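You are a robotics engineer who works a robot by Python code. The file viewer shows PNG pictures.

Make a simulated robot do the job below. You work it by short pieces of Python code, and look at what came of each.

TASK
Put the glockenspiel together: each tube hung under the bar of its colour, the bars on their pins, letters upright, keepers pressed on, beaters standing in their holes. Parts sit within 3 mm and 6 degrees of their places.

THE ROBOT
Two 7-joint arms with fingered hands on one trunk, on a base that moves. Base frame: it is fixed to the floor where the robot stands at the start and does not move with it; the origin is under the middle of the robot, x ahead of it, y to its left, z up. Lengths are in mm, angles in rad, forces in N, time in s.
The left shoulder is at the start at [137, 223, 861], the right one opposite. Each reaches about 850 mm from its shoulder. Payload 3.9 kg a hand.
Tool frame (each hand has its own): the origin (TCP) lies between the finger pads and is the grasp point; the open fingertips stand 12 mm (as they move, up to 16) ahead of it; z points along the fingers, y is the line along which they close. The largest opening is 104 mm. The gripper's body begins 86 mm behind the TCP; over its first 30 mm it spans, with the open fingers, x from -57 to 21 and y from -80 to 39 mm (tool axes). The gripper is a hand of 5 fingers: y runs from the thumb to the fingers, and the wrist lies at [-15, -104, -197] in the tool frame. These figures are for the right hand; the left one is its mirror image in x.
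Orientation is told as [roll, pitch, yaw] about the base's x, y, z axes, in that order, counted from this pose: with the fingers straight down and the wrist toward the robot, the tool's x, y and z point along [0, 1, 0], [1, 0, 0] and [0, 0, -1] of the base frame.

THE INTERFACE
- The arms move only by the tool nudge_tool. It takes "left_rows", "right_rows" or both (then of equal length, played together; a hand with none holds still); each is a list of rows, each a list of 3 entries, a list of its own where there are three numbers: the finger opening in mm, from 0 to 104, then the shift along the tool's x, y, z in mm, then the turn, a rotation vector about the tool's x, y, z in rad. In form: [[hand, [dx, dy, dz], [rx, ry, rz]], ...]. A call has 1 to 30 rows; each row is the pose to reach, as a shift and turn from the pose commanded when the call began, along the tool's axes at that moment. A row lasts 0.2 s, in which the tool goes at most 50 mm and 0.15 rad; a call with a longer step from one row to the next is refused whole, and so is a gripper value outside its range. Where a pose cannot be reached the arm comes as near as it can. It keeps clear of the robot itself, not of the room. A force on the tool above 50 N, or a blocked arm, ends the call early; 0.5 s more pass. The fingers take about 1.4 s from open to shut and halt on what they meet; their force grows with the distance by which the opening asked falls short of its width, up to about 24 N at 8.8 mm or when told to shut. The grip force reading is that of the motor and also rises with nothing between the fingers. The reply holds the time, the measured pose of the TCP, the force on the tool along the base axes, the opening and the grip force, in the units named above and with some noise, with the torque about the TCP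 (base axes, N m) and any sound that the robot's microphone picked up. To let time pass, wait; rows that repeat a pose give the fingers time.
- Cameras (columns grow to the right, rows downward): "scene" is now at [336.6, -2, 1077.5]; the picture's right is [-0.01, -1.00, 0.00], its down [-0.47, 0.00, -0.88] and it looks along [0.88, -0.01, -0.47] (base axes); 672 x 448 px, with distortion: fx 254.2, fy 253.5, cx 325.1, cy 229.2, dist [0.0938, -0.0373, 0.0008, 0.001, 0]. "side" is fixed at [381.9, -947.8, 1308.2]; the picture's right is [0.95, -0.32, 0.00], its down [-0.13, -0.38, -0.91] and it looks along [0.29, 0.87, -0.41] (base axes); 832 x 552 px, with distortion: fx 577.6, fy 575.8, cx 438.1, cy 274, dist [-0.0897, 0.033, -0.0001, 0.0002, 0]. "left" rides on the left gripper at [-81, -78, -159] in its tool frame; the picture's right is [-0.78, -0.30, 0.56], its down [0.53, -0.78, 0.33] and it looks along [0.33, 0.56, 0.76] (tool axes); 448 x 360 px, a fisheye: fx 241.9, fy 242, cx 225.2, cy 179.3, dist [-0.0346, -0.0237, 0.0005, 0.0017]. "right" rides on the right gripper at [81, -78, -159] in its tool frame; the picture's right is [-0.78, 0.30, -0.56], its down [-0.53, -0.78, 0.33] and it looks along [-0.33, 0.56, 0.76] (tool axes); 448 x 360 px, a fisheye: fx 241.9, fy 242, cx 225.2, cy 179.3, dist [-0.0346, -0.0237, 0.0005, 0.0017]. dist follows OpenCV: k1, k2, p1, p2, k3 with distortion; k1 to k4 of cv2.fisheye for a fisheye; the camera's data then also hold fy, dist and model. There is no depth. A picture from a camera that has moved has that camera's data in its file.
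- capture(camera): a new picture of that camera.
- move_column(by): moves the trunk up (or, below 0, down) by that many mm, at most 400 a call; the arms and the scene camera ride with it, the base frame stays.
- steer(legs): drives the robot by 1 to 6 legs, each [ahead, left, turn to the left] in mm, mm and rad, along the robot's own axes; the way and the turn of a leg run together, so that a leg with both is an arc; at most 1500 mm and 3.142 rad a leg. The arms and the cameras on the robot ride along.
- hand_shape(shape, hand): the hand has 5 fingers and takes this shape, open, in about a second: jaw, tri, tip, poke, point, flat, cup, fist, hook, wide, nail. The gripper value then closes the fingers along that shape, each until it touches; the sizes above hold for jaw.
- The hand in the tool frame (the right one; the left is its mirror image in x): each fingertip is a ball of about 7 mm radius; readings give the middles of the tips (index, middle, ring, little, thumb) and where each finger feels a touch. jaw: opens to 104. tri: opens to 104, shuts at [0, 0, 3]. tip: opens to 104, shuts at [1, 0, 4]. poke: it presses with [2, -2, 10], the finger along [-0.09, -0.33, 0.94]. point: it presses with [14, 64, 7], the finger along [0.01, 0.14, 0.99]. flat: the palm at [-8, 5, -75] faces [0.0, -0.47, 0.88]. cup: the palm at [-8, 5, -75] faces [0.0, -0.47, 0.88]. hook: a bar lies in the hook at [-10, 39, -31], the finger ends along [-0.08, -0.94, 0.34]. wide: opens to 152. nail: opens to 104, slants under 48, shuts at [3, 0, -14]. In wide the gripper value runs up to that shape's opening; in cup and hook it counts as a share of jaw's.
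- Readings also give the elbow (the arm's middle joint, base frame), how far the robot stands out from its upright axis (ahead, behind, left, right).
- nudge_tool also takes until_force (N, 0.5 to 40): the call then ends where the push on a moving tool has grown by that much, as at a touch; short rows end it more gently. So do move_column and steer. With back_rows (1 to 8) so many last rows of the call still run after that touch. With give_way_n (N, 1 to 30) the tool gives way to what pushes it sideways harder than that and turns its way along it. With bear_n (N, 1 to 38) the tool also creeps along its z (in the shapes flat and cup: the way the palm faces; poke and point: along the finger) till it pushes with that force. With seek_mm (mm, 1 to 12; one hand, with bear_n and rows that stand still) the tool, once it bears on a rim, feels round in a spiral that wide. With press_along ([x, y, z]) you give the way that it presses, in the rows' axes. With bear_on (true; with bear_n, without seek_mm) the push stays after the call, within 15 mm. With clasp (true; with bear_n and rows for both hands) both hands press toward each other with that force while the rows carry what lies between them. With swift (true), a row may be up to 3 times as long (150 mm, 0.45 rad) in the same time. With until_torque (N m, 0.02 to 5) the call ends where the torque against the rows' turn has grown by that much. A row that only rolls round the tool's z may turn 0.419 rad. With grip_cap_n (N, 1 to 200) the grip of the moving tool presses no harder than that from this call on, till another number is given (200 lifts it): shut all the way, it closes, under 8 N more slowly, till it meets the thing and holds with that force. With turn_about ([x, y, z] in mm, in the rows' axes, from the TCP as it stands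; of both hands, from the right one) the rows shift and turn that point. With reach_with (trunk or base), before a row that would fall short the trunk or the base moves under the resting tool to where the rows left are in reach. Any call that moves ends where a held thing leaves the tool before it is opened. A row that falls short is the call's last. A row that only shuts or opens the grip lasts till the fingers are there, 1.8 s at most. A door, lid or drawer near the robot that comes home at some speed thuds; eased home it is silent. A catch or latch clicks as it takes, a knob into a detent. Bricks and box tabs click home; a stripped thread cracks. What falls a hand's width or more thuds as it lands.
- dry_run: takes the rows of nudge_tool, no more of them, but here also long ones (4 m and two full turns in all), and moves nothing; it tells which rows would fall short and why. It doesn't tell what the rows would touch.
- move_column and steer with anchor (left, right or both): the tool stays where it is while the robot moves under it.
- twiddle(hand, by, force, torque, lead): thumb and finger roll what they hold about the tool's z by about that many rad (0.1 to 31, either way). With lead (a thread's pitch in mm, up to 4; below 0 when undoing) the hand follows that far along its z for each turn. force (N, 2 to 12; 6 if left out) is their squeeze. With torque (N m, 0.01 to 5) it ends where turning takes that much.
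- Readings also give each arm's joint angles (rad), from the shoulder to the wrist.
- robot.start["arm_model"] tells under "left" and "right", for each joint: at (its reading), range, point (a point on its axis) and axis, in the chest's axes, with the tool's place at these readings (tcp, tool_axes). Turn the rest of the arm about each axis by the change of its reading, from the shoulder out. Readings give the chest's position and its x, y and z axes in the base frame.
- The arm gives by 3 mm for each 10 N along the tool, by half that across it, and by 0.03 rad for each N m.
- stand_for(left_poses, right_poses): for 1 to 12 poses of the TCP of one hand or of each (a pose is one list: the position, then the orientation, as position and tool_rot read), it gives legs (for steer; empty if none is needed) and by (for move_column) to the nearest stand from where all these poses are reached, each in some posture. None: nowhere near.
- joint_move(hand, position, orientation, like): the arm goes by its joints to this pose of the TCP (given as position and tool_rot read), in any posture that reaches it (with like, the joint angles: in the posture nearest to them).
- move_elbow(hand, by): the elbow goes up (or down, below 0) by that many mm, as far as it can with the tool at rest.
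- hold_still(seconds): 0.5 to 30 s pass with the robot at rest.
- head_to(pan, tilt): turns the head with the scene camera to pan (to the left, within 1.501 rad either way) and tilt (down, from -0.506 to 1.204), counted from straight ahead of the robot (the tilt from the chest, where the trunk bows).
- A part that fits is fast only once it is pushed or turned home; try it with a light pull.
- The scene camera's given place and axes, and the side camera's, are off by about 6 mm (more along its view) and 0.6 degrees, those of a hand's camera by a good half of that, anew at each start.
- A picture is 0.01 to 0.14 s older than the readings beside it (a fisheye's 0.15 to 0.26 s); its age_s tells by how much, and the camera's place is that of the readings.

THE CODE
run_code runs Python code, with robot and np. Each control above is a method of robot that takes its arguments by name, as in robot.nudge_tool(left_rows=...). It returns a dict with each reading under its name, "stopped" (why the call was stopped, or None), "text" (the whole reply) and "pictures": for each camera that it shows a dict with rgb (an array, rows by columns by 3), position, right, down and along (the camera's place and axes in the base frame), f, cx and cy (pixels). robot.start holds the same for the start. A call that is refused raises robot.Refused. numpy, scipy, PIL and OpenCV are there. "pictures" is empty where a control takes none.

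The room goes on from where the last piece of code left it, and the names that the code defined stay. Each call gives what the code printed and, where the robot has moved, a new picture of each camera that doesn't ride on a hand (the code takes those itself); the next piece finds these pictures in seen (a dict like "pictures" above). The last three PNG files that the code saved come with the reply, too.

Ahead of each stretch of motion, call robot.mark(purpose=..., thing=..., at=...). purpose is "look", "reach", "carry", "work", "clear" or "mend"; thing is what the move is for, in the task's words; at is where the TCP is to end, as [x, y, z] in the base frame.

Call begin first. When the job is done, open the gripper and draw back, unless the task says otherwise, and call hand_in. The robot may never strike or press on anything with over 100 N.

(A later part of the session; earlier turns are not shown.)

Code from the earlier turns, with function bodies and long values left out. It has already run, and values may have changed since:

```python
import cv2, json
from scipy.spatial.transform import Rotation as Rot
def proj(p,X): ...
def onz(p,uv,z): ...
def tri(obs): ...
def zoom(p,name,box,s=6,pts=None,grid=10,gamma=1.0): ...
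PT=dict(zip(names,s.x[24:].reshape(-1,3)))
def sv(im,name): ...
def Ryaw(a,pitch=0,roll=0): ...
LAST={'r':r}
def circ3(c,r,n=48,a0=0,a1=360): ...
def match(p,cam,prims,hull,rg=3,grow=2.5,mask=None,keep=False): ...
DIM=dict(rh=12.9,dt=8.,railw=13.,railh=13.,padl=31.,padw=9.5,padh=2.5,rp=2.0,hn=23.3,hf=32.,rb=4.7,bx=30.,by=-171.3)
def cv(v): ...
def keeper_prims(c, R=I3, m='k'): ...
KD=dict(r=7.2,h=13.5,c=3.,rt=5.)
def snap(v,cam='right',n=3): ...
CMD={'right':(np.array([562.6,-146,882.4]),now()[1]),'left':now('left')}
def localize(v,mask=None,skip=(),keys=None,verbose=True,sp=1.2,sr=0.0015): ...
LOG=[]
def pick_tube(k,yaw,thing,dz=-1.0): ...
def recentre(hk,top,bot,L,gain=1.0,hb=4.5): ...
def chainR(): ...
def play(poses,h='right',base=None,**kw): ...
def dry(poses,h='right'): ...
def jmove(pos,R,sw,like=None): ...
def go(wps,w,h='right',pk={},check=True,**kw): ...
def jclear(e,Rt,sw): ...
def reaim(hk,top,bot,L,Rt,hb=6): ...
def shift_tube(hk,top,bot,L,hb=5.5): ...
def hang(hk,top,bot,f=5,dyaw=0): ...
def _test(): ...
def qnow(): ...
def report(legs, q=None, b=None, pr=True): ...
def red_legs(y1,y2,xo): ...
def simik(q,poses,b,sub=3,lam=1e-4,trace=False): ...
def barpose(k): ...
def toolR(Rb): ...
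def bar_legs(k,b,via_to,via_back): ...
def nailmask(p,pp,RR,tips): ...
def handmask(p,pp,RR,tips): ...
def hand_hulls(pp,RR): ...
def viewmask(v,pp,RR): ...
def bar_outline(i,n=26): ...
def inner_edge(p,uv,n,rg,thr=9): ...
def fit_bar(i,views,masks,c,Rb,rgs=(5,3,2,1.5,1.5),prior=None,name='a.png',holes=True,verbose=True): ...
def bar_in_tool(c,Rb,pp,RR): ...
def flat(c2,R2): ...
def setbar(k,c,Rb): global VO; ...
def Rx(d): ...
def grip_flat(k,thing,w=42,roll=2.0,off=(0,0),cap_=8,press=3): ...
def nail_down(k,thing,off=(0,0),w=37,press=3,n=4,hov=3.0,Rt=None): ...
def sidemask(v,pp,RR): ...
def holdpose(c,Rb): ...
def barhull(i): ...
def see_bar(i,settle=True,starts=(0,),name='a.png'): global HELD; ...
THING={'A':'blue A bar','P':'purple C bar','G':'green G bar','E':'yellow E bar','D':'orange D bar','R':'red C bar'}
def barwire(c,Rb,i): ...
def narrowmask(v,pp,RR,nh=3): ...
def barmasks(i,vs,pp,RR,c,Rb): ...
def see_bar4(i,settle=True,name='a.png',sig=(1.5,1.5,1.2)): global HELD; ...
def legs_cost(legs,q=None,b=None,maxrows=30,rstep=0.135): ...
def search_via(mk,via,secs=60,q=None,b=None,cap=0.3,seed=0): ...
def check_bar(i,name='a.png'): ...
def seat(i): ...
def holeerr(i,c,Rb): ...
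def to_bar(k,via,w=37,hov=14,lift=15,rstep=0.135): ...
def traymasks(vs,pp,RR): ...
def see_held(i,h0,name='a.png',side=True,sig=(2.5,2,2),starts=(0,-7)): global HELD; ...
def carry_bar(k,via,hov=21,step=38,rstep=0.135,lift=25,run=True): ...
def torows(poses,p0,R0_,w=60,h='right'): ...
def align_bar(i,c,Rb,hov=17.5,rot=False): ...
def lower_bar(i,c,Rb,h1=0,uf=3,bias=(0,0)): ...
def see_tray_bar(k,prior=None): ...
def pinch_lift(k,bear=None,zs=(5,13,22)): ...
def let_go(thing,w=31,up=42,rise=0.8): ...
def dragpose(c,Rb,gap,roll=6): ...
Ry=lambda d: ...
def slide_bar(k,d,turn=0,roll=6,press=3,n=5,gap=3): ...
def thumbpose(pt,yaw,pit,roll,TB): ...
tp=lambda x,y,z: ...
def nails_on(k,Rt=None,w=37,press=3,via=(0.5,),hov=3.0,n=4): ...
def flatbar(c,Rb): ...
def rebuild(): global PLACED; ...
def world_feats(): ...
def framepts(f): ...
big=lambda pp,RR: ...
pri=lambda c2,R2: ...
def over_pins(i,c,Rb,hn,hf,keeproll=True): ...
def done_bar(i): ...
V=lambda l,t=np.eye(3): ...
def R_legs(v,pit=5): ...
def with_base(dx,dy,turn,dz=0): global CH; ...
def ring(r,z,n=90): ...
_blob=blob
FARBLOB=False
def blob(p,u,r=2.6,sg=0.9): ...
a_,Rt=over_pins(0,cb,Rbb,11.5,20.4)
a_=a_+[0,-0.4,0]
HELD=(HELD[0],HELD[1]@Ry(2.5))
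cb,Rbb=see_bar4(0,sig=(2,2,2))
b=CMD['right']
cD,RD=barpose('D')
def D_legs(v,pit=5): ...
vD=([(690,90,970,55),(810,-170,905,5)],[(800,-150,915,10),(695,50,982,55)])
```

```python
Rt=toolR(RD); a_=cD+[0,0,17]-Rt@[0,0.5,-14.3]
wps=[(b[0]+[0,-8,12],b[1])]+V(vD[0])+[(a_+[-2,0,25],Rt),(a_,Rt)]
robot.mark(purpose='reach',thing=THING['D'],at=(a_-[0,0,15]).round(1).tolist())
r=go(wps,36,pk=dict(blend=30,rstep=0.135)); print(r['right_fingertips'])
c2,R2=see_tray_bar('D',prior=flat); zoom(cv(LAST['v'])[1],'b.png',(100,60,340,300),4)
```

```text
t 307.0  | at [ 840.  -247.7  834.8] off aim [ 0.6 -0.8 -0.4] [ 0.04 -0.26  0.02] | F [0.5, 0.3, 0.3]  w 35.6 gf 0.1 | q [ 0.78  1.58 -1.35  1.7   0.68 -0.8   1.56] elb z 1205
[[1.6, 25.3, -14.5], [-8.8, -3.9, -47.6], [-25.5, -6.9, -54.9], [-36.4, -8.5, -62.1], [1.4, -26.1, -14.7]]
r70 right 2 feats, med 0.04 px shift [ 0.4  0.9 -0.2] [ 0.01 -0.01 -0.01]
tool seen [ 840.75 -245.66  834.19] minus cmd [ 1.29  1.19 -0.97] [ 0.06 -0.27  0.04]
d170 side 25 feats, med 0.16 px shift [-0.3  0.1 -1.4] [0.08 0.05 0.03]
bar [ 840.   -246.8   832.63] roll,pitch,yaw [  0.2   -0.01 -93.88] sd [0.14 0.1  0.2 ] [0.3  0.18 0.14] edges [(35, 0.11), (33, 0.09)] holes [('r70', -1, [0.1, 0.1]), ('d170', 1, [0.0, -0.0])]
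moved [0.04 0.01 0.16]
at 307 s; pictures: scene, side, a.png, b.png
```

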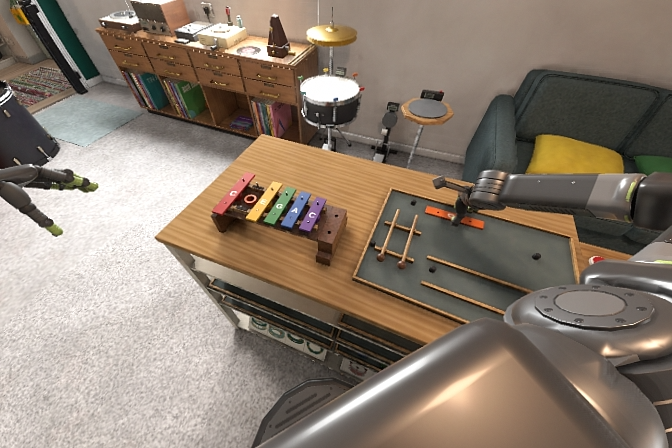

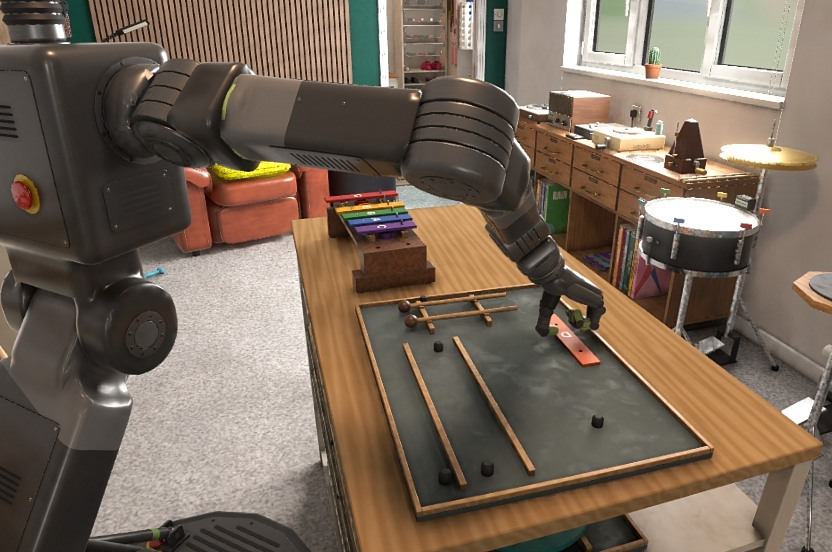

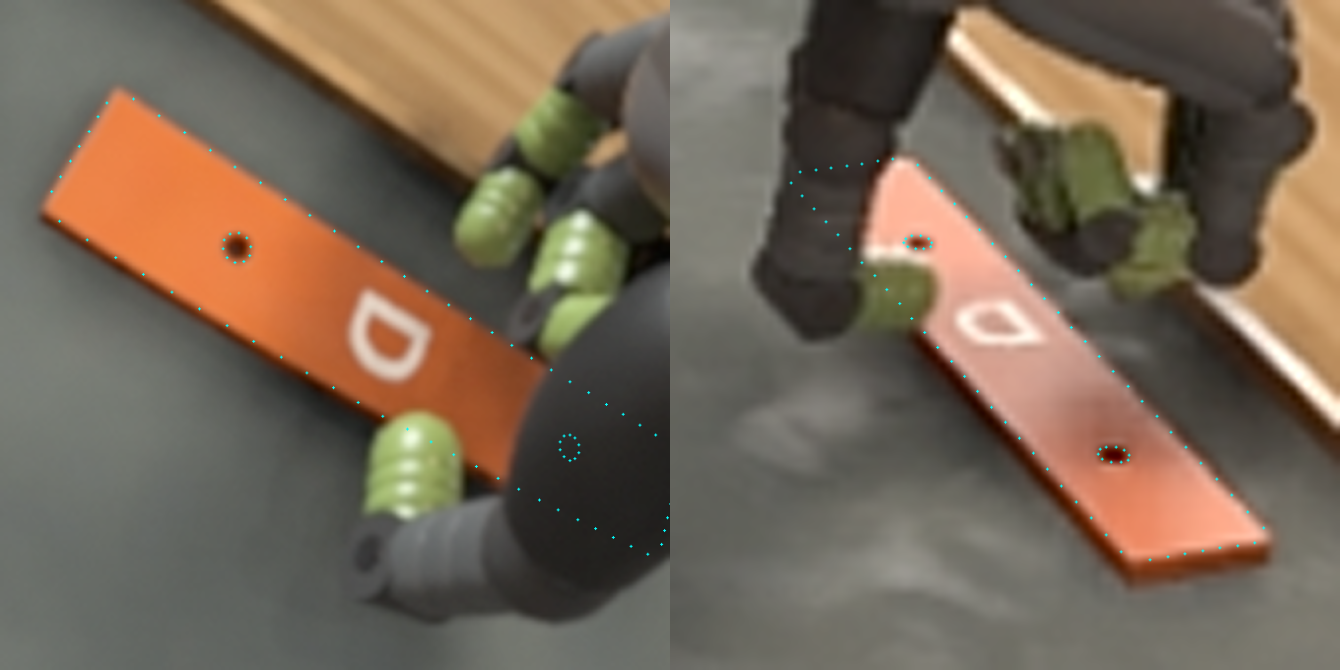

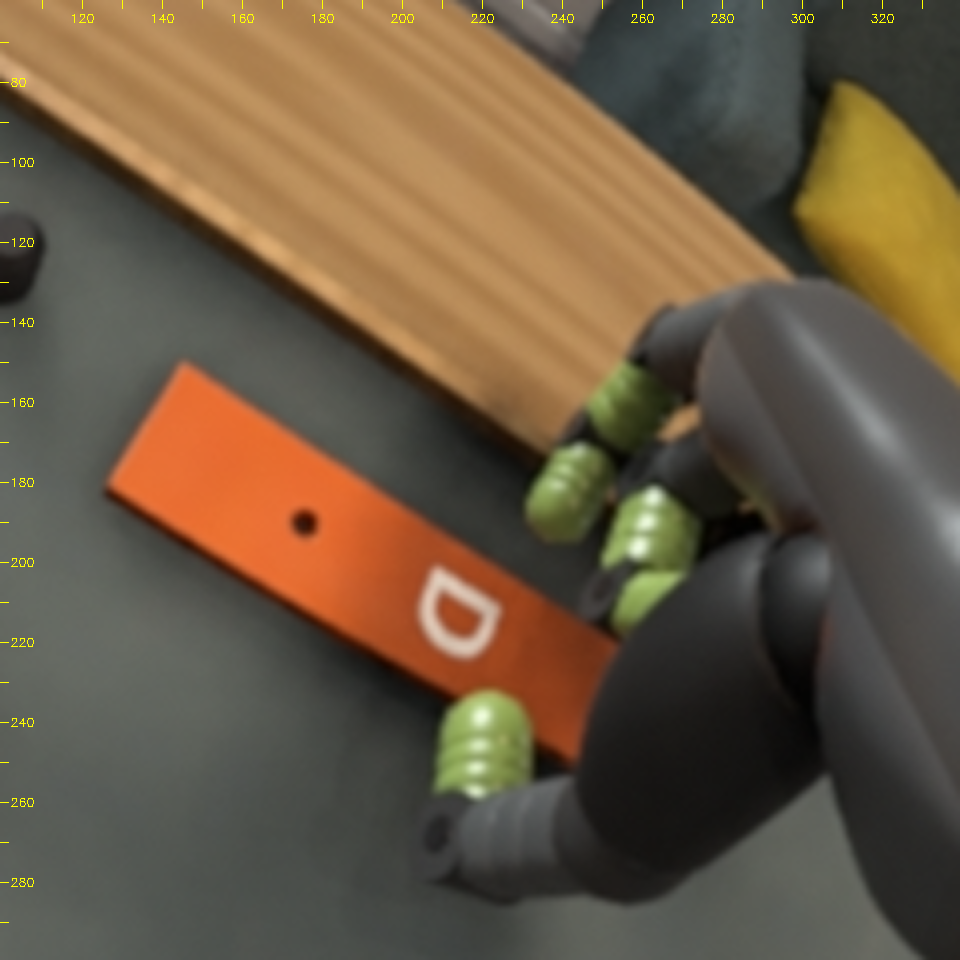

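```python
setbar('D',c2,R2); cD,RD=barpose('D'); MID=np.array([-0.2,0.0,-14.5])
r=nails_on('D',toolR(RD)@Rx(-1.5),w=36,via=(0.7,0.25))
assert 'right_touch' in r and abs(CMD['right'][0][2]-820.3)<2.2
h0=pinch_lift('D',bear=4,zs=(6,14,22,30)); see_held(1,(np.array([0,-0.6,-11.0]),h0[1]@Ry(-5)),starts=(0,))
```

```text
t 308.5  | at [ 840.  -246.7  823.7] off aim [-0.4 -0.1  0.8] [-0.33  0.36 -0.2 ] | F [-0.5, -0.5, -0.2]  w 35.6 gf 0.1 | q [ 0.76  1.56 -1.36  1.69  0.61 -0.78  1.62] elb z 1199
t 309.5  | at [ 839.4 -247.2  821.4] off aim [-1.  -0.6 -1.5] [-0.26  0.25 -0.2 ] | F [-1.9, -1.1, 5.1] [-0.04, -0.13, 0.74] w 35.7 gf 0.0 | q [ 0.75  1.56 -1.37  1.68  0.6  -0.78  1.63] elb z 1196
    ['right_touch: [[0.8, 46.2, -13.4], -, -, -, [0.2, -26.9, -6.8]]']
[[1.6, 25.3, -14.5], [-8.8, -3.9, -47.6], [-25.5, -6.9, -54.9], [-36.4, -8.5, -62.1], [1.4, -26.1, -14.7]]
t 310.7  | at [ 840.4 -248.2  819.3] off aim [ 1.1 -0.9 -2.1] [-0.06  0.05 -0.1 ] | F [-1.2, -0.5, 3.4] [-0.92, -0.29, 3.4] w 26.8 gf 7.6 | q [ 0.75  1.55 -1.37  1.68  0.61 -0.78  1.62] elb z 1197
    ['right_touch: [[-0.7, 15.3, -11.1], -, -, -, [-0.1, -16.9, -9.3]]']
[[3.1, 19.9, -13.8], [-9.2, -3.7, -51.0], [-25.3, -6.9, -58.9], [-36.4, -7.4, -65.6], [1.4, -22.3, -16.2]]
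t 311.9  | at [ 840.2 -248.1  848.3] off aim [-0.2  0.1 -1. ] [0.03 0.02 0.13] | F [-0.7, 0.5, -0.8]  w 25.0 gf 8.1 | q [ 0.77  1.6  -1.33  1.73  0.67 -0.82  1.56] elb z 1210
    ['right_touch: [[-0.2, 14.2, -10.2], -, -, -, [0.7, -16.3, -8.9]]']
[[3.1, 18.4, -14.0], [-8.9, -1.9, -58.8], [-24.4, -4.6, -65.0], [-36.5, -6.2, -69.8], [3.0, -20.8, -14.9]]
r71 right 2 feats, med 0.12 px shift [-0.2  0.5  1.3] [-0.03  0.01  0.13]
tool seen [ 839.98 -246.74  848.31] minus cmd [-0.45  1.45 -1.03] [0.1  0.01 0.02]
bar [ 839.5  -246.83  860.06] roll,pitch,yaw [  1.71  -2.37 -94.16] sd [0.23 0.11 0.34] [0.55 0.32 0.2 ] edges [(31, 0.1), (26, 0.01)] holes [('r71', -1, [0.1, -0.2]), ('d171', 1, [-0.2, 0.0])]
in hand (array([ -0.18,  -0.23, -11.76]), array([ 0.51, -2.12,  0.05]))
at 312 s; pictures: scene, side, a.png
```

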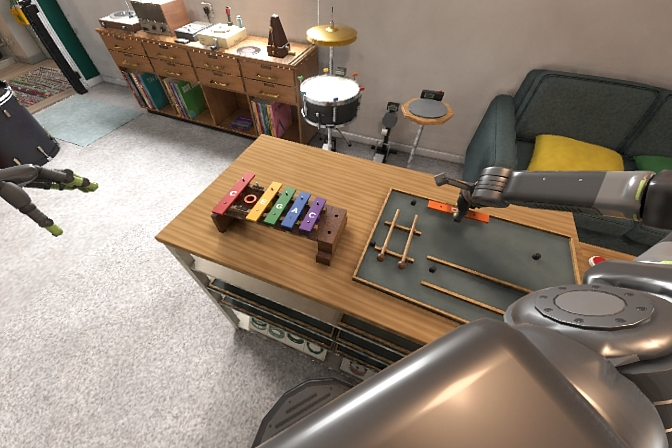

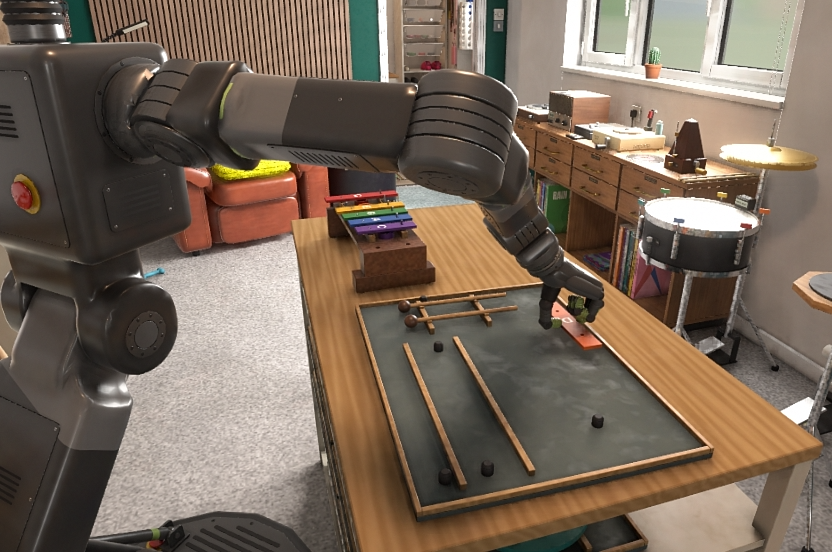

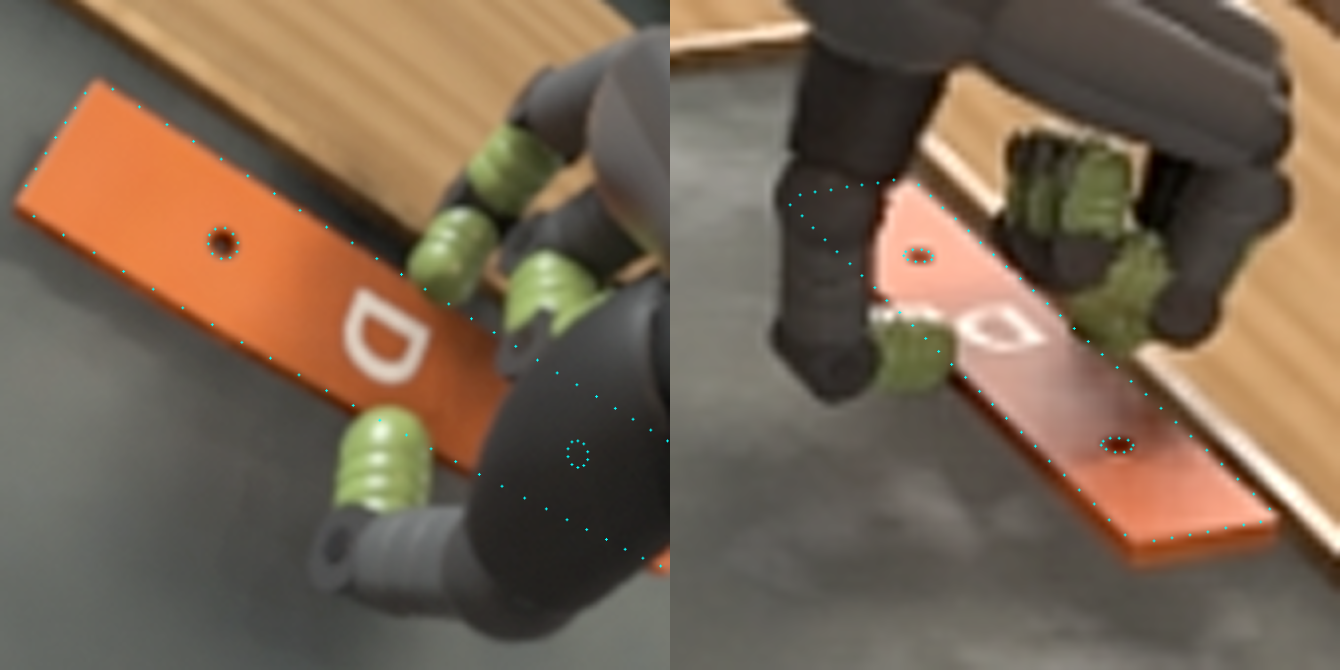

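```python
HELD=(HELD[0]+[0,0,0.4],HELD[1]@Ry(-1.5))
r=carry_bar('D',vD[1],hov=22,lift=18)
cb,Rbb=see_bar4(1)
```

```text
D        rows 19 err 0.1 margin 0.51 (j4) maxstep 0.17 elbow z 1117..1216 end 1117 q [ 1.25  0.39 -1.19  1.11  1.32 -1.02 -0.14]
20 every row is in reach
t 317.6  | at [632.  307.1 934.4] off aim [ 2.5 -1.9 -1. ] [ 0.26 -0.11  0.01] | F [-0.4, 0.3, -1.3]  w 24.7 gf 7.7 | q [ 1.24  0.41 -1.17  1.14  1.31 -1.03 -0.12] elb z 1114
    ['right_touch: [[0.2, 15.0, -9.4], -, -, -, [0.0, -15.2, -9.1]]']
r72 right 9 feats, med 0.15 px shift [ 0.9 -0.7  1.7] [ 0.06 -0.11 -0.08]
tool seen [630.78 306.9  934.82] minus cmd [ 1.29 -2.2  -0.63] [ 0.25 -0.01  0.17]
l72 left 12 feats, med 0.18 px shift [ 0.7 -1.3 -0.6] [ 0.02 -0.08  0.03]
bar [632.24 307.29 945.27] roll,pitch,yaw [-0.14 -1.32  0.31] sd [0.12 0.22 0.31] [0.46 0.3  0.23] edges [(31, 0.09), (15, 0.2), (34, 0.3), (28, 0.1)] holes [('r72', -1, [-0.2, 0.0]), ('l72', -1, [-0.3, -0.2]), ('s172', -1, [0.3, 0.1]), ('d172', -1, [-0.4, -0.2])]
head blobs []
in hand (array([ -0.81,   0.33, -10.52]), array([ 0.14, -4.92, -0.22]))
near [ 1.98 -1.64 19.48] far [ 1.95 -1.76 21.52]
at 318 s; pictures: scene, side, a.png
```

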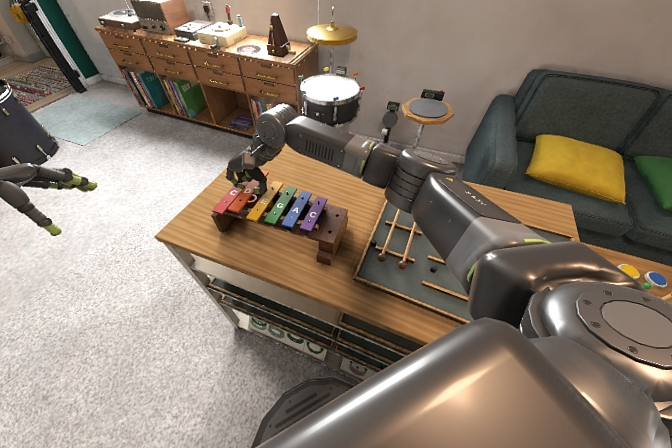

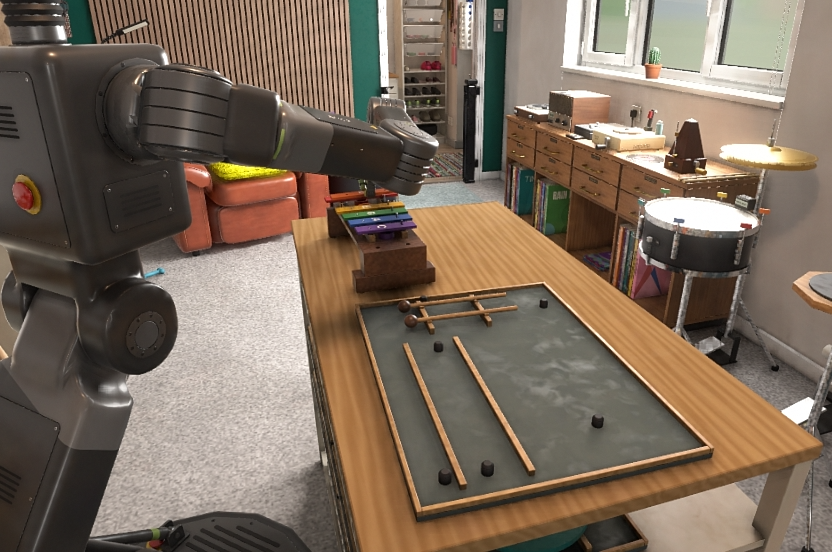

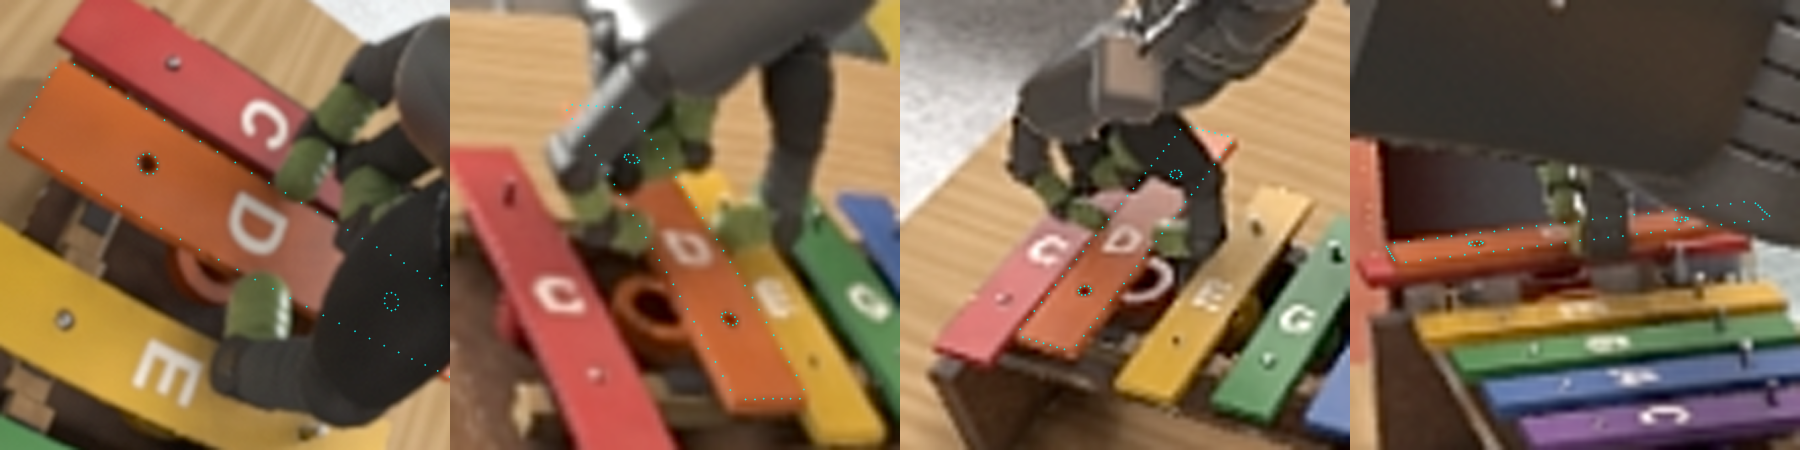

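```python
b=CMD['right']; a_=b[0]+[-1.9,1.45,0]
play([(a_-[0,0,z],b[1],0) for z in(1.5,3.5,7,11,15,18.3)],until_force=2.5)
cb,Rbb=see_bar4(1,sig=(2,2,2))
```

```text
t 319.8  | at [627.8 309.  916.3] off aim [-1.   0.6 -0.2] [-0.13 -0.17 -0.02] | F [1.3, -1.2, 0.6]  w 24.7 gf 7.9 | q [ 1.23  0.39 -1.2   1.12  1.31 -0.99 -0.13] elb z 1106
    ['right_touch: [[1.0, 15.0, -8.2], -, -, -, [0.7, -15.6, -9.0]]']
r73 right 9 feats, med 0.14 px shift [-0.  -1.   2.4] [-0.05 -0.05  0.02]
tool seen [627.85 308.51 917.39] minus cmd [-1.02  0.16  0.87] [-0.2  -0.12 -0.07]
l73 left 11 feats, med 0.17 px shift [ 0.5 -0.9 -0.6] [ 0.05 -0.06  0.02]
bar [629.27 309.28 927.17] roll,pitch,yaw [-0.06 -2.52  1.17] sd [0.1  0.27 0.4 ] [0.48 0.4  0.29] edges [(30, 0.13), (19, 0.19), (34, 0.13), (27, 0.2)] holes [('r73', -1, [-0.1, -0.4]), ('l73', -1, [-0.3, -0.4]), ('s173', 1, [0.7, -1.9]), ('d173', -1, [-0.5, 0.1])]
head blobs []
in hand (array([-0.83,  0.68, -9.86]), array([ 0.36, -6.  ,  0.7 ]))
near [-0.85 -0.3   0.46] far [-0.95  0.91  4.35]
at 320 s; pictures: scene, side, a.png
```

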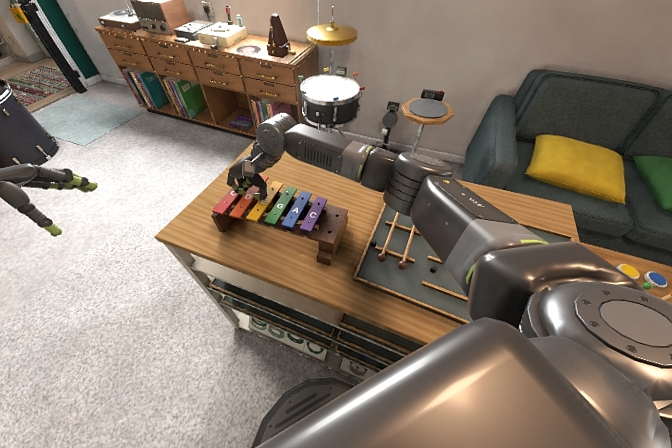

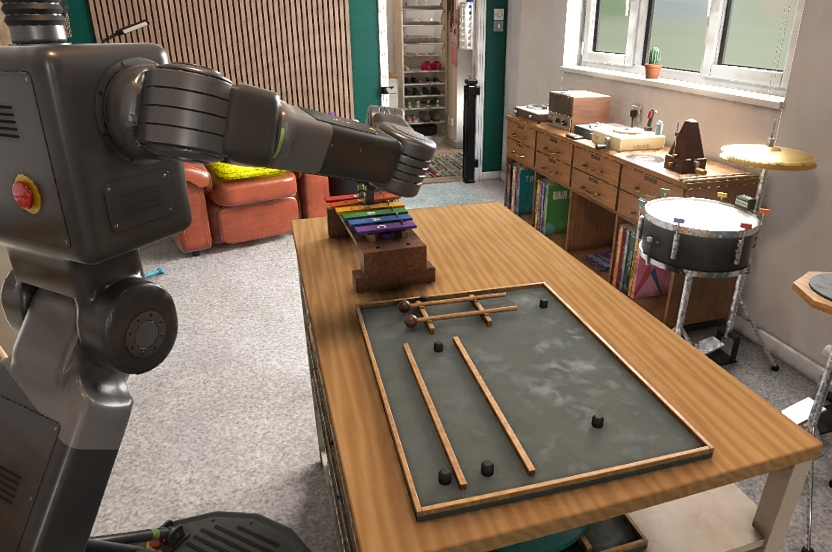

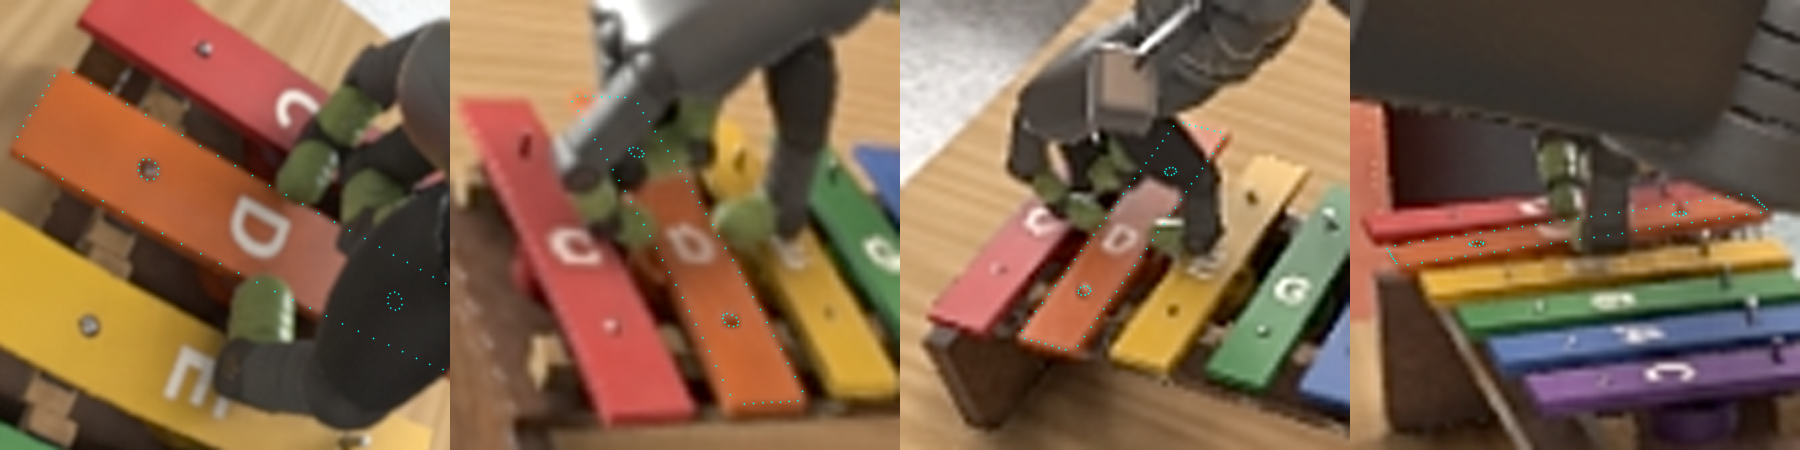

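```python
r=let_go(THING['D'],w=32); done_bar(1)
pp,RR=CMD['right']; p=snap('d74','side',n=6); localize('d74',viewmask('d74',pp,RR)); zoom(cv('d74')[1],'b.png',(315,175,435,255),10)
out=[]
for k in('k1','k2','k3','k4','k5','k6'):
    u=proj(cv('d74')[1],PT[k])[0].astype(int); out.append(cv2.resize(np.clip(cv('d74')[1]['rgb'][u[1]-15:u[1]+15,u[0]-15:u[0]+15]*1.6,0,255).astype(np.uint8),None,fx=10,fy=10,interpolation=cv2.INTER_CUBIC))
sv(np.hstack(out),'c.png'); print(KD,DIM)
```

```text
t 322.4  | at [629.3 309.2 959.1] off aim [ 1.5  0.6 -0.3] [-0.03 -0.06 -0.03] | F [0.4, -0.2, 0.2]  w 31.1 gf 0.0 | q [ 1.29  0.4  -1.18  1.15  1.32 -1.07 -0.1 ] elb z 1129
r74 right 8 feats, med 0.19 px shift [ 0.5 -0.4  1. ] [-0.05 -0.01 -0.01]
tool seen [629.16 309.04 960.49] minus cmd [1.31 0.53 1.11] [-0.08 -0.05 -0.03]
l74 left 14 feats, med 0.11 px shift [ 0.2 -0.5 -0.8] [ 0.08 -0.05  0.01]
bar [629.95 308.78 925.85] roll,pitch,yaw [ 3.55 -0.34  0.94] sd [0.15 0.15 0.27] [0.81 0.32 0.17] edges [(41, 0.09), (29, 0.11)] holes []
near [-0.41 -0.32  0.82] far [-0.43  0.54  1.35]
d74 side 29 feats, med 0.17 px shift [-0.6 -0.2 -1.1] [0.07 0.06 0.01]
{'r': 7.2, 'h': 13.5, 'c': 3.0, 'rt': 5.0} {'rh': 13.339018442838928, 'dt': 8.519890803790268, 'railw': 12.10492123556649, 'railh': np.float64(13.323191892011186), 'padl': 33.37707103867497, 'padw': 9.730457725710341, 'padh': 2.09303627598322, 'rp': 2.444091935757085, 'hn': 25.37218251776758, 'hf': 32.71568792592684, 'rb': 4.677021438434566, 'bx': 30.0, 'by': np.float64(-172.52947692731976)}
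at 323 s; pictures: scene, side, a.png, b.png, c.png
```

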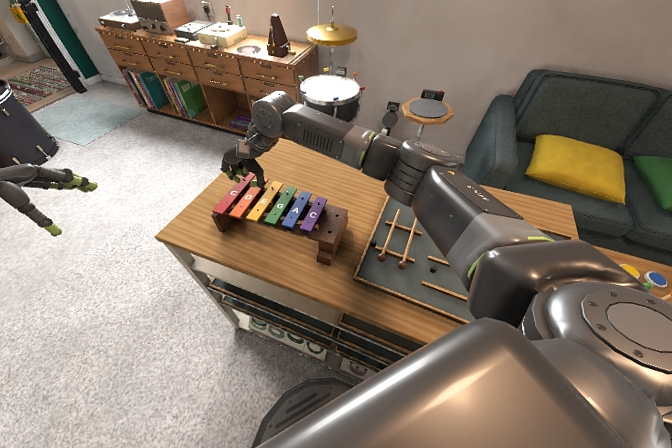

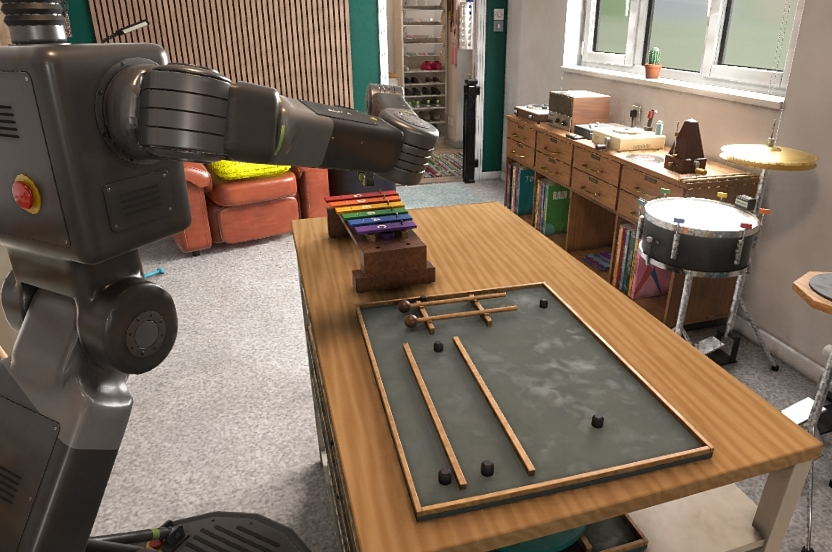

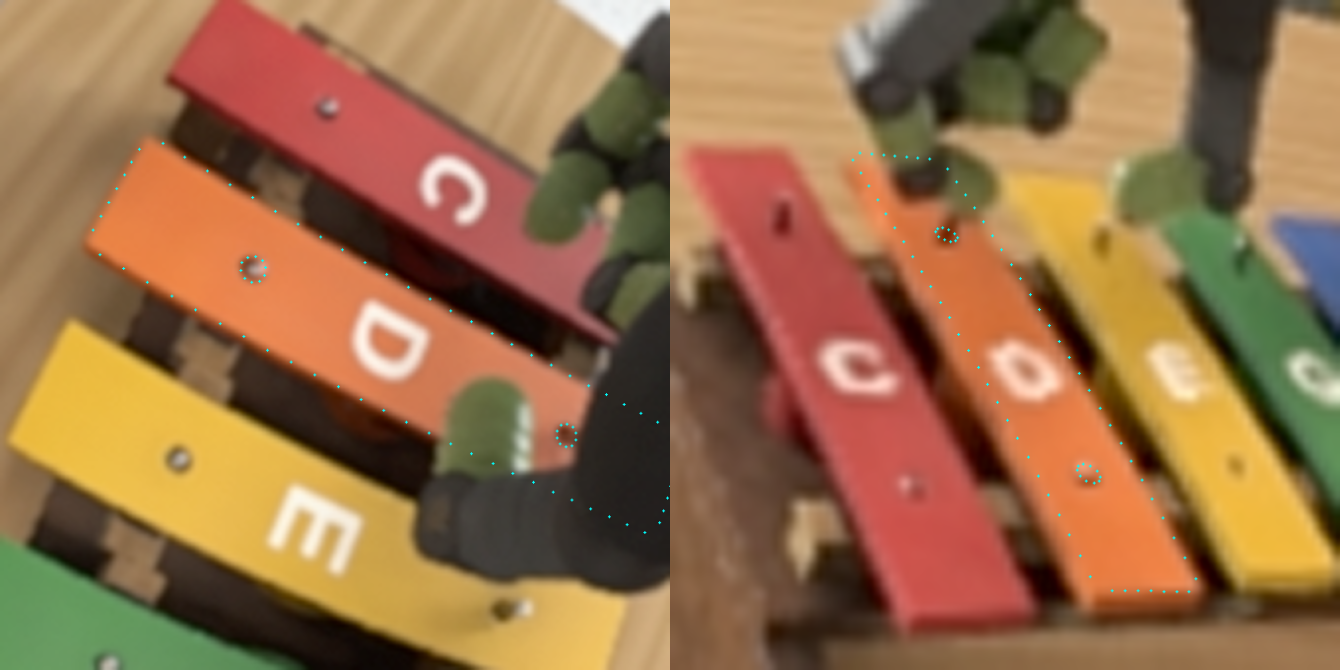

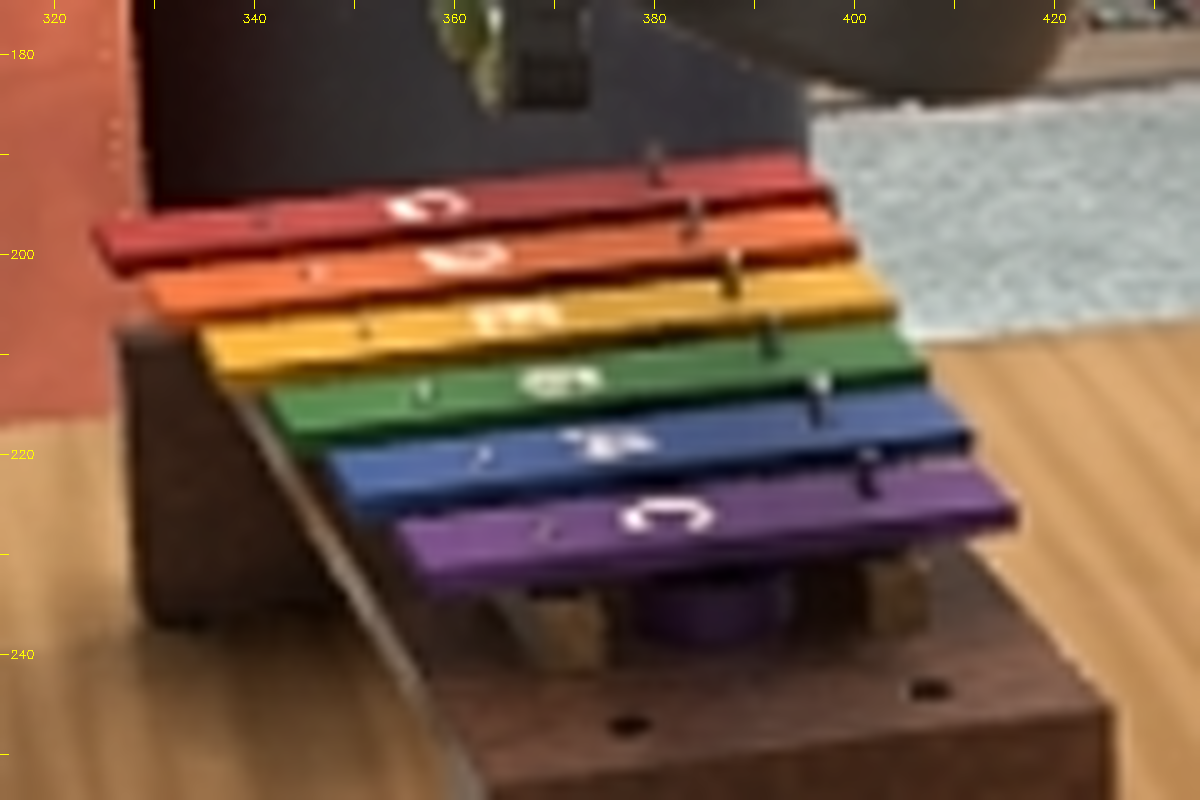

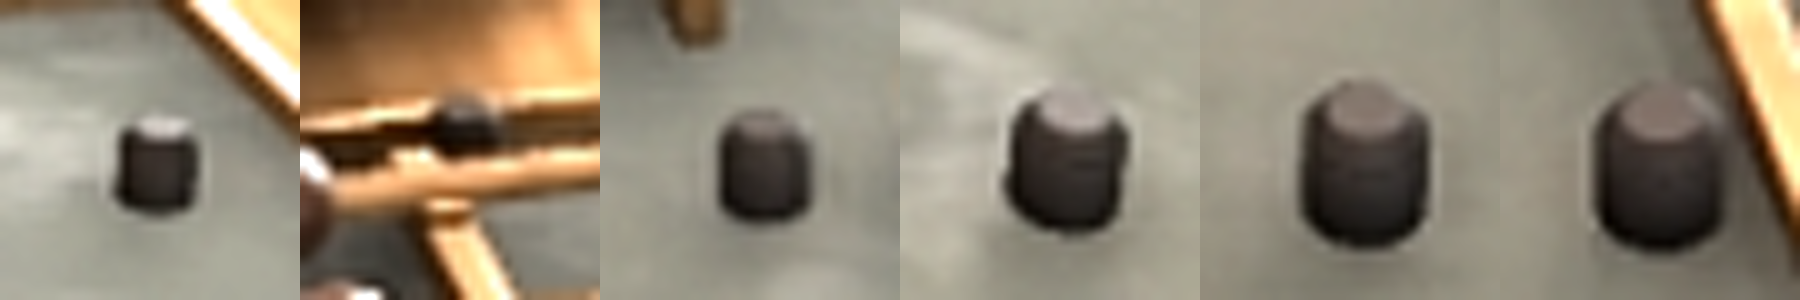

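```python
seen_=set()
for l in LOG:
    r_=l[3]
    if r_.get('right_shape')=='tri':
        key=round(r_['right_grip_width']/3)
        if key not in seen_: seen_.add(key); print(r_['right_grip_width'],r_['right_fingertips'],r_.get('right_touch'))
p=snap('s74','scene',n=6); localize('s74',viewmask('s74',pp,RR))
u=proj(cv('s74')[1],PT['k2'])[0].astype(int); zoom(cv('s74')[1],'a.png',(u[0]-30,u[1]-30,u[0]+50,u[1]+40),12)
```

```text
24.8 [[9.4, 18.8, 4.4], [-8.4, 19.1, 3.6], [-25.2, -4.6, -66.1], [-37.8, -5.6, -70.8], [0.0, -21.1, 2.4]] [[5.5, 14.3, 3.7], [-7.0, 13.9, 3.6], None, None, [0.4, -15.4, 2.7]]
42.4 [[9.3, 27.5, 4.6], [-8.8, 26.9, 4.3], [-24.9, -7.2, -55.7], [-37.5, -7.8, -62.3], [0.1, -30.3, 3.3]] [None, None, None, None, [4.0, -34.2, 11.7]]
49.4 [[8.5, 32.5, 3.6], [-9.0, 31.4, 4.0], [-25.6, -7.4, -54.8], [-35.8, -8.8, -61.6], [0.5, -32.5, 2.8]] None
27.1 [[8.3, 19.7, 3.6], [-9.1, 18.1, 4.0], [-25.0, -7.1, -57.1], [-36.6, -6.8, -64.3], [-0.2, -22.4, 2.6]] [[6.8, 14.9, 3.7], [-5.6, 13.8, 4.5], None, None, [0.3, -16.2, 2.8]]
33.5 [[9.2, 22.9, 4.0], [-10.1, 20.9, 4.8], [-25.0, -4.3, -66.3], [-36.2, -4.6, -70.0], [0.0, -24.6, 2.9]] [None, [-7.6, 34.2, 2.2], None, None, None]
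28.6 [[8.1, 19.0, 4.4], [-8.6, 15.1, 4.0], [-24.9, -6.4, -55.1], [-36.2, -7.5, -60.6], [-0.6, -26.8, 2.6]] [None, [-4.9, 9.7, 3.7], None, None, [0.1, -20.1, 3.0]]
49.7 [[8.5, 32.0, 4.0], [-7.4, 31.5, 4.0], [-25.0, -7.4, -55.7], [-37.2, -7.7, -62.0], [-0.5, -32.9, 2.8]] None
20.9 [[8.1, 11.6, 2.0], [-9.2, 17.1, 3.8], [-24.8, -4.8, -63.9], [-37.0, -6.2, -69.1], [-0.5, -15.0, 1.5]] [None, [-6.0, 14.0, 11.2], None, None, [-4.9, -16.0, 10.7]]
40.3 [[8.3, 27.2, 3.4], [-9.4, 27.1, 4.7], [-24.9, -6.9, -55.6], [-36.8, -8.2, -61.5], [0.6, -28.3, 3.2]] None
s74 scene 22 feats, med 0.20 px shift [-0.2 -1.1  0.2] [ 0.03  0.01 -0.  ]
at 323 s; pictures: a.png
```

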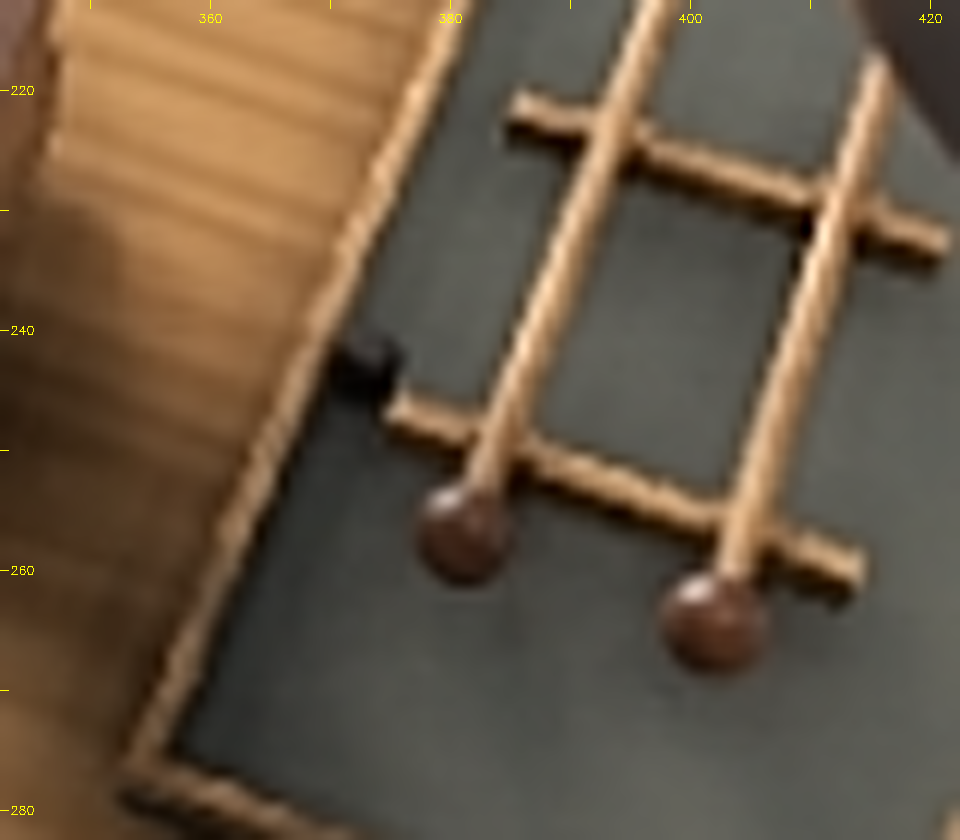

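```python
def find_keeper(k,views,z=834.2,rg=3):
    ob=[]
    for v in views:
        cam,p=cv(v); c=np.r_[PT[k][:2],z]; m=match(p,cam,keeper_prims(c),np.vstack([circ3(c+[0,0,dz],7,12) for dz in(-6.7,5)]),rg=rg)
        if m and m[1]<0.15: u=proj(p,c)[0]+m[0]; ob.append((p,u)); print(' ',k,v,np.round(m[0],2),round(m[1],3),onz(p,u,z)[0].round(1))
    if len(ob)>1: print(' ',k,'tri',tri(ob)[0].round(1),'was',PT[k].round(1))
    return ob
for k in('k1','k2','k3','k4','k5','k6'): find_keeper(k,['d74','s74','d170'])
KP=lambda i:PT['f%d'%i]+[0.3,-0.4,2.1+5]
def klegs(k,i,yk,yp,b,vt=None,vb=None):
    c=PT[k]; t=KP(i); mid=lambda z:(np.array([(c[0]+t[0])/2+15,20,z]),Ryaw(yp+(yk-yp)*0.35))
    return [(k+' to',[(b[0]+[0,-8,12],b[1])]+(V(vt) if vt else [mid(965)])+[(c+[0,0,50],Ryaw(yk)),(c+[0,0,25],Ryaw(yk))]),('down',[(c+[0,0,5],Ryaw(yk))]),('carry',[(c+[0,0,45],Ryaw(yk))]+(V(vb) if vb else [mid(975)])+[(t+[0,-20,52],Ryaw(yp)),(t+[0,0,42],Ryaw(yp)),(t+[0,0,28],Ryaw(yp))]),('set',[(t+[0,0,12],Ryaw(yp)),(t+[0,0,35],Ryaw(yp))])]
q=qnow(); b=CMD['right']
for k,i,yk,yp in(('k3',1,40,40),('k1',2,30,35),('k4',3,20,35),('k5',4,-10,30),('k6',5,-93,20),('k2',6,-4,20)):
    q,b,o=report(klegs(k,i,yk,yp,b),q,b)
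```

```text
k1 d74 [0.16 0.32] 0.054 [ 859.7 -128.   834.2]
  k1 s74 [ 3.87 -3.11] 0.049 [ 878.3 -136.   834.2]
  k1 d170 [-2.54 -1.68] 0.103 [ 858.8 -119.2  834.2]
  k1 tri [ 855.6 -134.4  843.5] was [ 860.  -126.7  833.3]
  k3 d74 [0.2  0.38] 0.027 [ 631.9 -208.4  834.2]
  k3 s74 [0.23 0.19] 0.021 [ 631.6 -207.8  834.2]
  k3 d170 [0.18 0.34] 0.024 [ 631.9 -208.3  834.2]
  k3 tri [ 632.  -207.9  833.9] was [ 632.  -207.2  834.1]
  k4 d74 [0.48 0.09] 0.034 [ 766.5 -449.9  834.2]
  k4 d170 [0.3  0.17] 0.027 [ 766.2 -449.9  834.2]
  k4 tri [ 384.8 -944.6 1303.1] was [ 766.  -449.5  833.6]
  k5 d74 [-0.    0.47] 0.035 [ 598.9 -482.3  834.2]
  k5 s74 [1.18 1.24] 0.026 [ 597.  -483.4  834.2]
  k5 d170 [-0.16  0.54] 0.054 [ 598.6 -482.3  834.2]
  k5 tri [ 597.9 -483.2  834.8] was [ 599.2 -481.6  833.5]
  k6 d74 [-0.07  1.46] 0.084 [ 548.1 -479.   834.2]
  k6 s74 [-7.5   3.43] 0.107 [ 535.8 -461.4  834.2]
  k6 tri [ 547.2 -470.1  822.8] was [ 549.  -476.8  832.1]
  k3 to    rows 16 err 0.1 margin 0.13 (j4) maxstep 0.21 elbow z 1128..1280 end 1267 q [ 0.86  1.89 -1.71  2.31  0.15 -0.5   1.48]
  down     rows  1 err 0.0 margin 0.24 (j4) maxstep 0.00 elbow z 1253..1253 end 1253 q [ 0.9   1.84 -1.79  2.27  0.05 -0.51  1.56]
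  carry    rows 18 err 0.1 margin 0.14 (j4) maxstep 0.22 elbow z 1122..1277 end 1135 q [ 1.33  0.15 -1.22  0.9   0.7  -1.2   0.87]
  set      rows  1 err 0.1 margin 0.56 (j2) maxstep 0.00 elbow z 1139..1139 end 1139 q [ 1.34  0.15 -1.22  0.9   0.71 -1.21  0.87]
  k1 to    rows 16 err 0.1 margin 0.59 (j2) maxstep 0.16 elbow z 1124..1174 end 1166 q [ 0.82  1.39 -1.18  1.53  1.04 -0.64  0.68]
  down     rows  1 err 0.0 margin 1.02 (j4) maxstep 0.00 elbow z 1158..1158 end 1158 q [ 0.8   1.37 -1.2   1.5   1.01 -0.6   0.7 ]
  carry    rows 16 err 0.1 margin 0.59 (j6) maxstep 0.13 elbow z 1122..1172 end 1122 q [ 1.28  0.3  -1.22  1.18  0.65 -1.34  1.03]
  set      rows  1 err 0.1 margin 0.66 (j6) maxstep 0.00 elbow z 1125..1125 end 1125 q [ 1.29  0.3  -1.21  1.19  0.66 -1.35  1.03]
  k4 to    rows 22 err 0.1 margin 0.40 (j4) maxstep 0.16 elbow z 1120..1331 end 1307 q [ 0.55  1.98 -1.69  1.6   1.01  0.21  0.94]
  down     rows  1 err 0.0 margin 0.63 (j2) maxstep 0.00 elbow z 1289..1289 end 1289 q [ 0.64  1.93 -1.78  1.56  1.06  0.2   0.88]
  carry    rows 21 err 0.1 margin 0.40 (j4) maxstep 0.16 elbow z 1114..1328 end 1114 q [ 1.23  0.45 -1.21  1.42  0.66 -1.4   1.09]
  set      rows  1 err 0.1 margin 0.60 (j6) maxstep 0.00 elbow z 1118..1118 end 1118 q [ 1.24  0.45 -1.21  1.42  0.67 -1.41  1.08]
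  k5 to    rows 21 err 15.8 margin 0.02 (j4) maxstep 0.16 elbow z 1114..1351 end 1319 q [ 1.05  2.38 -2.19  2.14 -0.18 -0.41  2.15]
  down     rows  1 err 0.0 margin 0.22 (j2) maxstep 0.00 elbow z 1299..1299 end 1299 q [ 1.12  2.35 -2.26  2.1  -0.21 -0.43  2.16]
  carry    rows 21 err 16.4 margin 0.02 (j4) maxstep 0.17 elbow z 1100..1348 end 1100 q [ 1.16  0.56 -1.14  1.61  0.61 -1.52  1.18]
  set      rows  1 err 0.1 margin 0.48 (j6) maxstep 0.00 elbow z 1103..1103 end 1103 q [ 1.17  0.56 -1.14  1.61  0.62 -1.53  1.17]
  k6 to    rows 22 err 10.2 margin 0.01 (j6) maxstep 0.23 elbow z 1092..1265 end 1258 q [ 1.28  2.21 -2.12  2.27  0.83 -1.44  2.74]
  down     rows  1 err 0.0 margin 0.22 (j7) maxstep 0.00 elbow z 1249..1249 end 1249 q [ 1.3   2.16 -2.19  2.23  0.8  -1.4   2.78]
  carry    rows 22 err 10.8 margin 0.02 (j4) maxstep 0.14 elbow z 1196..1264 end 1214 q [ 1.61  0.68 -1.8   1.75  0.89 -1.38  1.67]
  set      rows  1 err 0.1 margin 0.62 (j6) maxstep 0.00 elbow z 1218..1218 end 1218 q [ 1.62  0.68 -1.79  1.76  0.9  -1.38  1.66]
  k2 to    rows  9 err 0.1 margin 0.30 (j4) maxstep 0.14 elbow z 1179..1224 end 1179 q [ 1.42  1.12 -1.97  2.17  0.6  -1.5   2.16]
  down     rows  1 err 0.0 margin 0.38 (j4) maxstep 0.00 elbow z 1171..1171 end 1171 q [ 1.38  1.1  -1.99  2.14  0.56 -1.47  2.19]
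  carry    rows  9 err 0.0 margin 0.31 (j4) maxstep 0.13 elbow z 1175..1226 end 1216 q [ 1.62  0.82 -1.82  1.91  0.86 -1.39  1.69]
  set      rows  1 err 0.0 margin 0.59 (j4) maxstep 0.00 elbow z 1219..1219 end 1219 q [ 1.64  0.82 -1.81  1.92  0.87 -1.4   1.69]
at 323 s; pictures: none, as the robot has not moved
```

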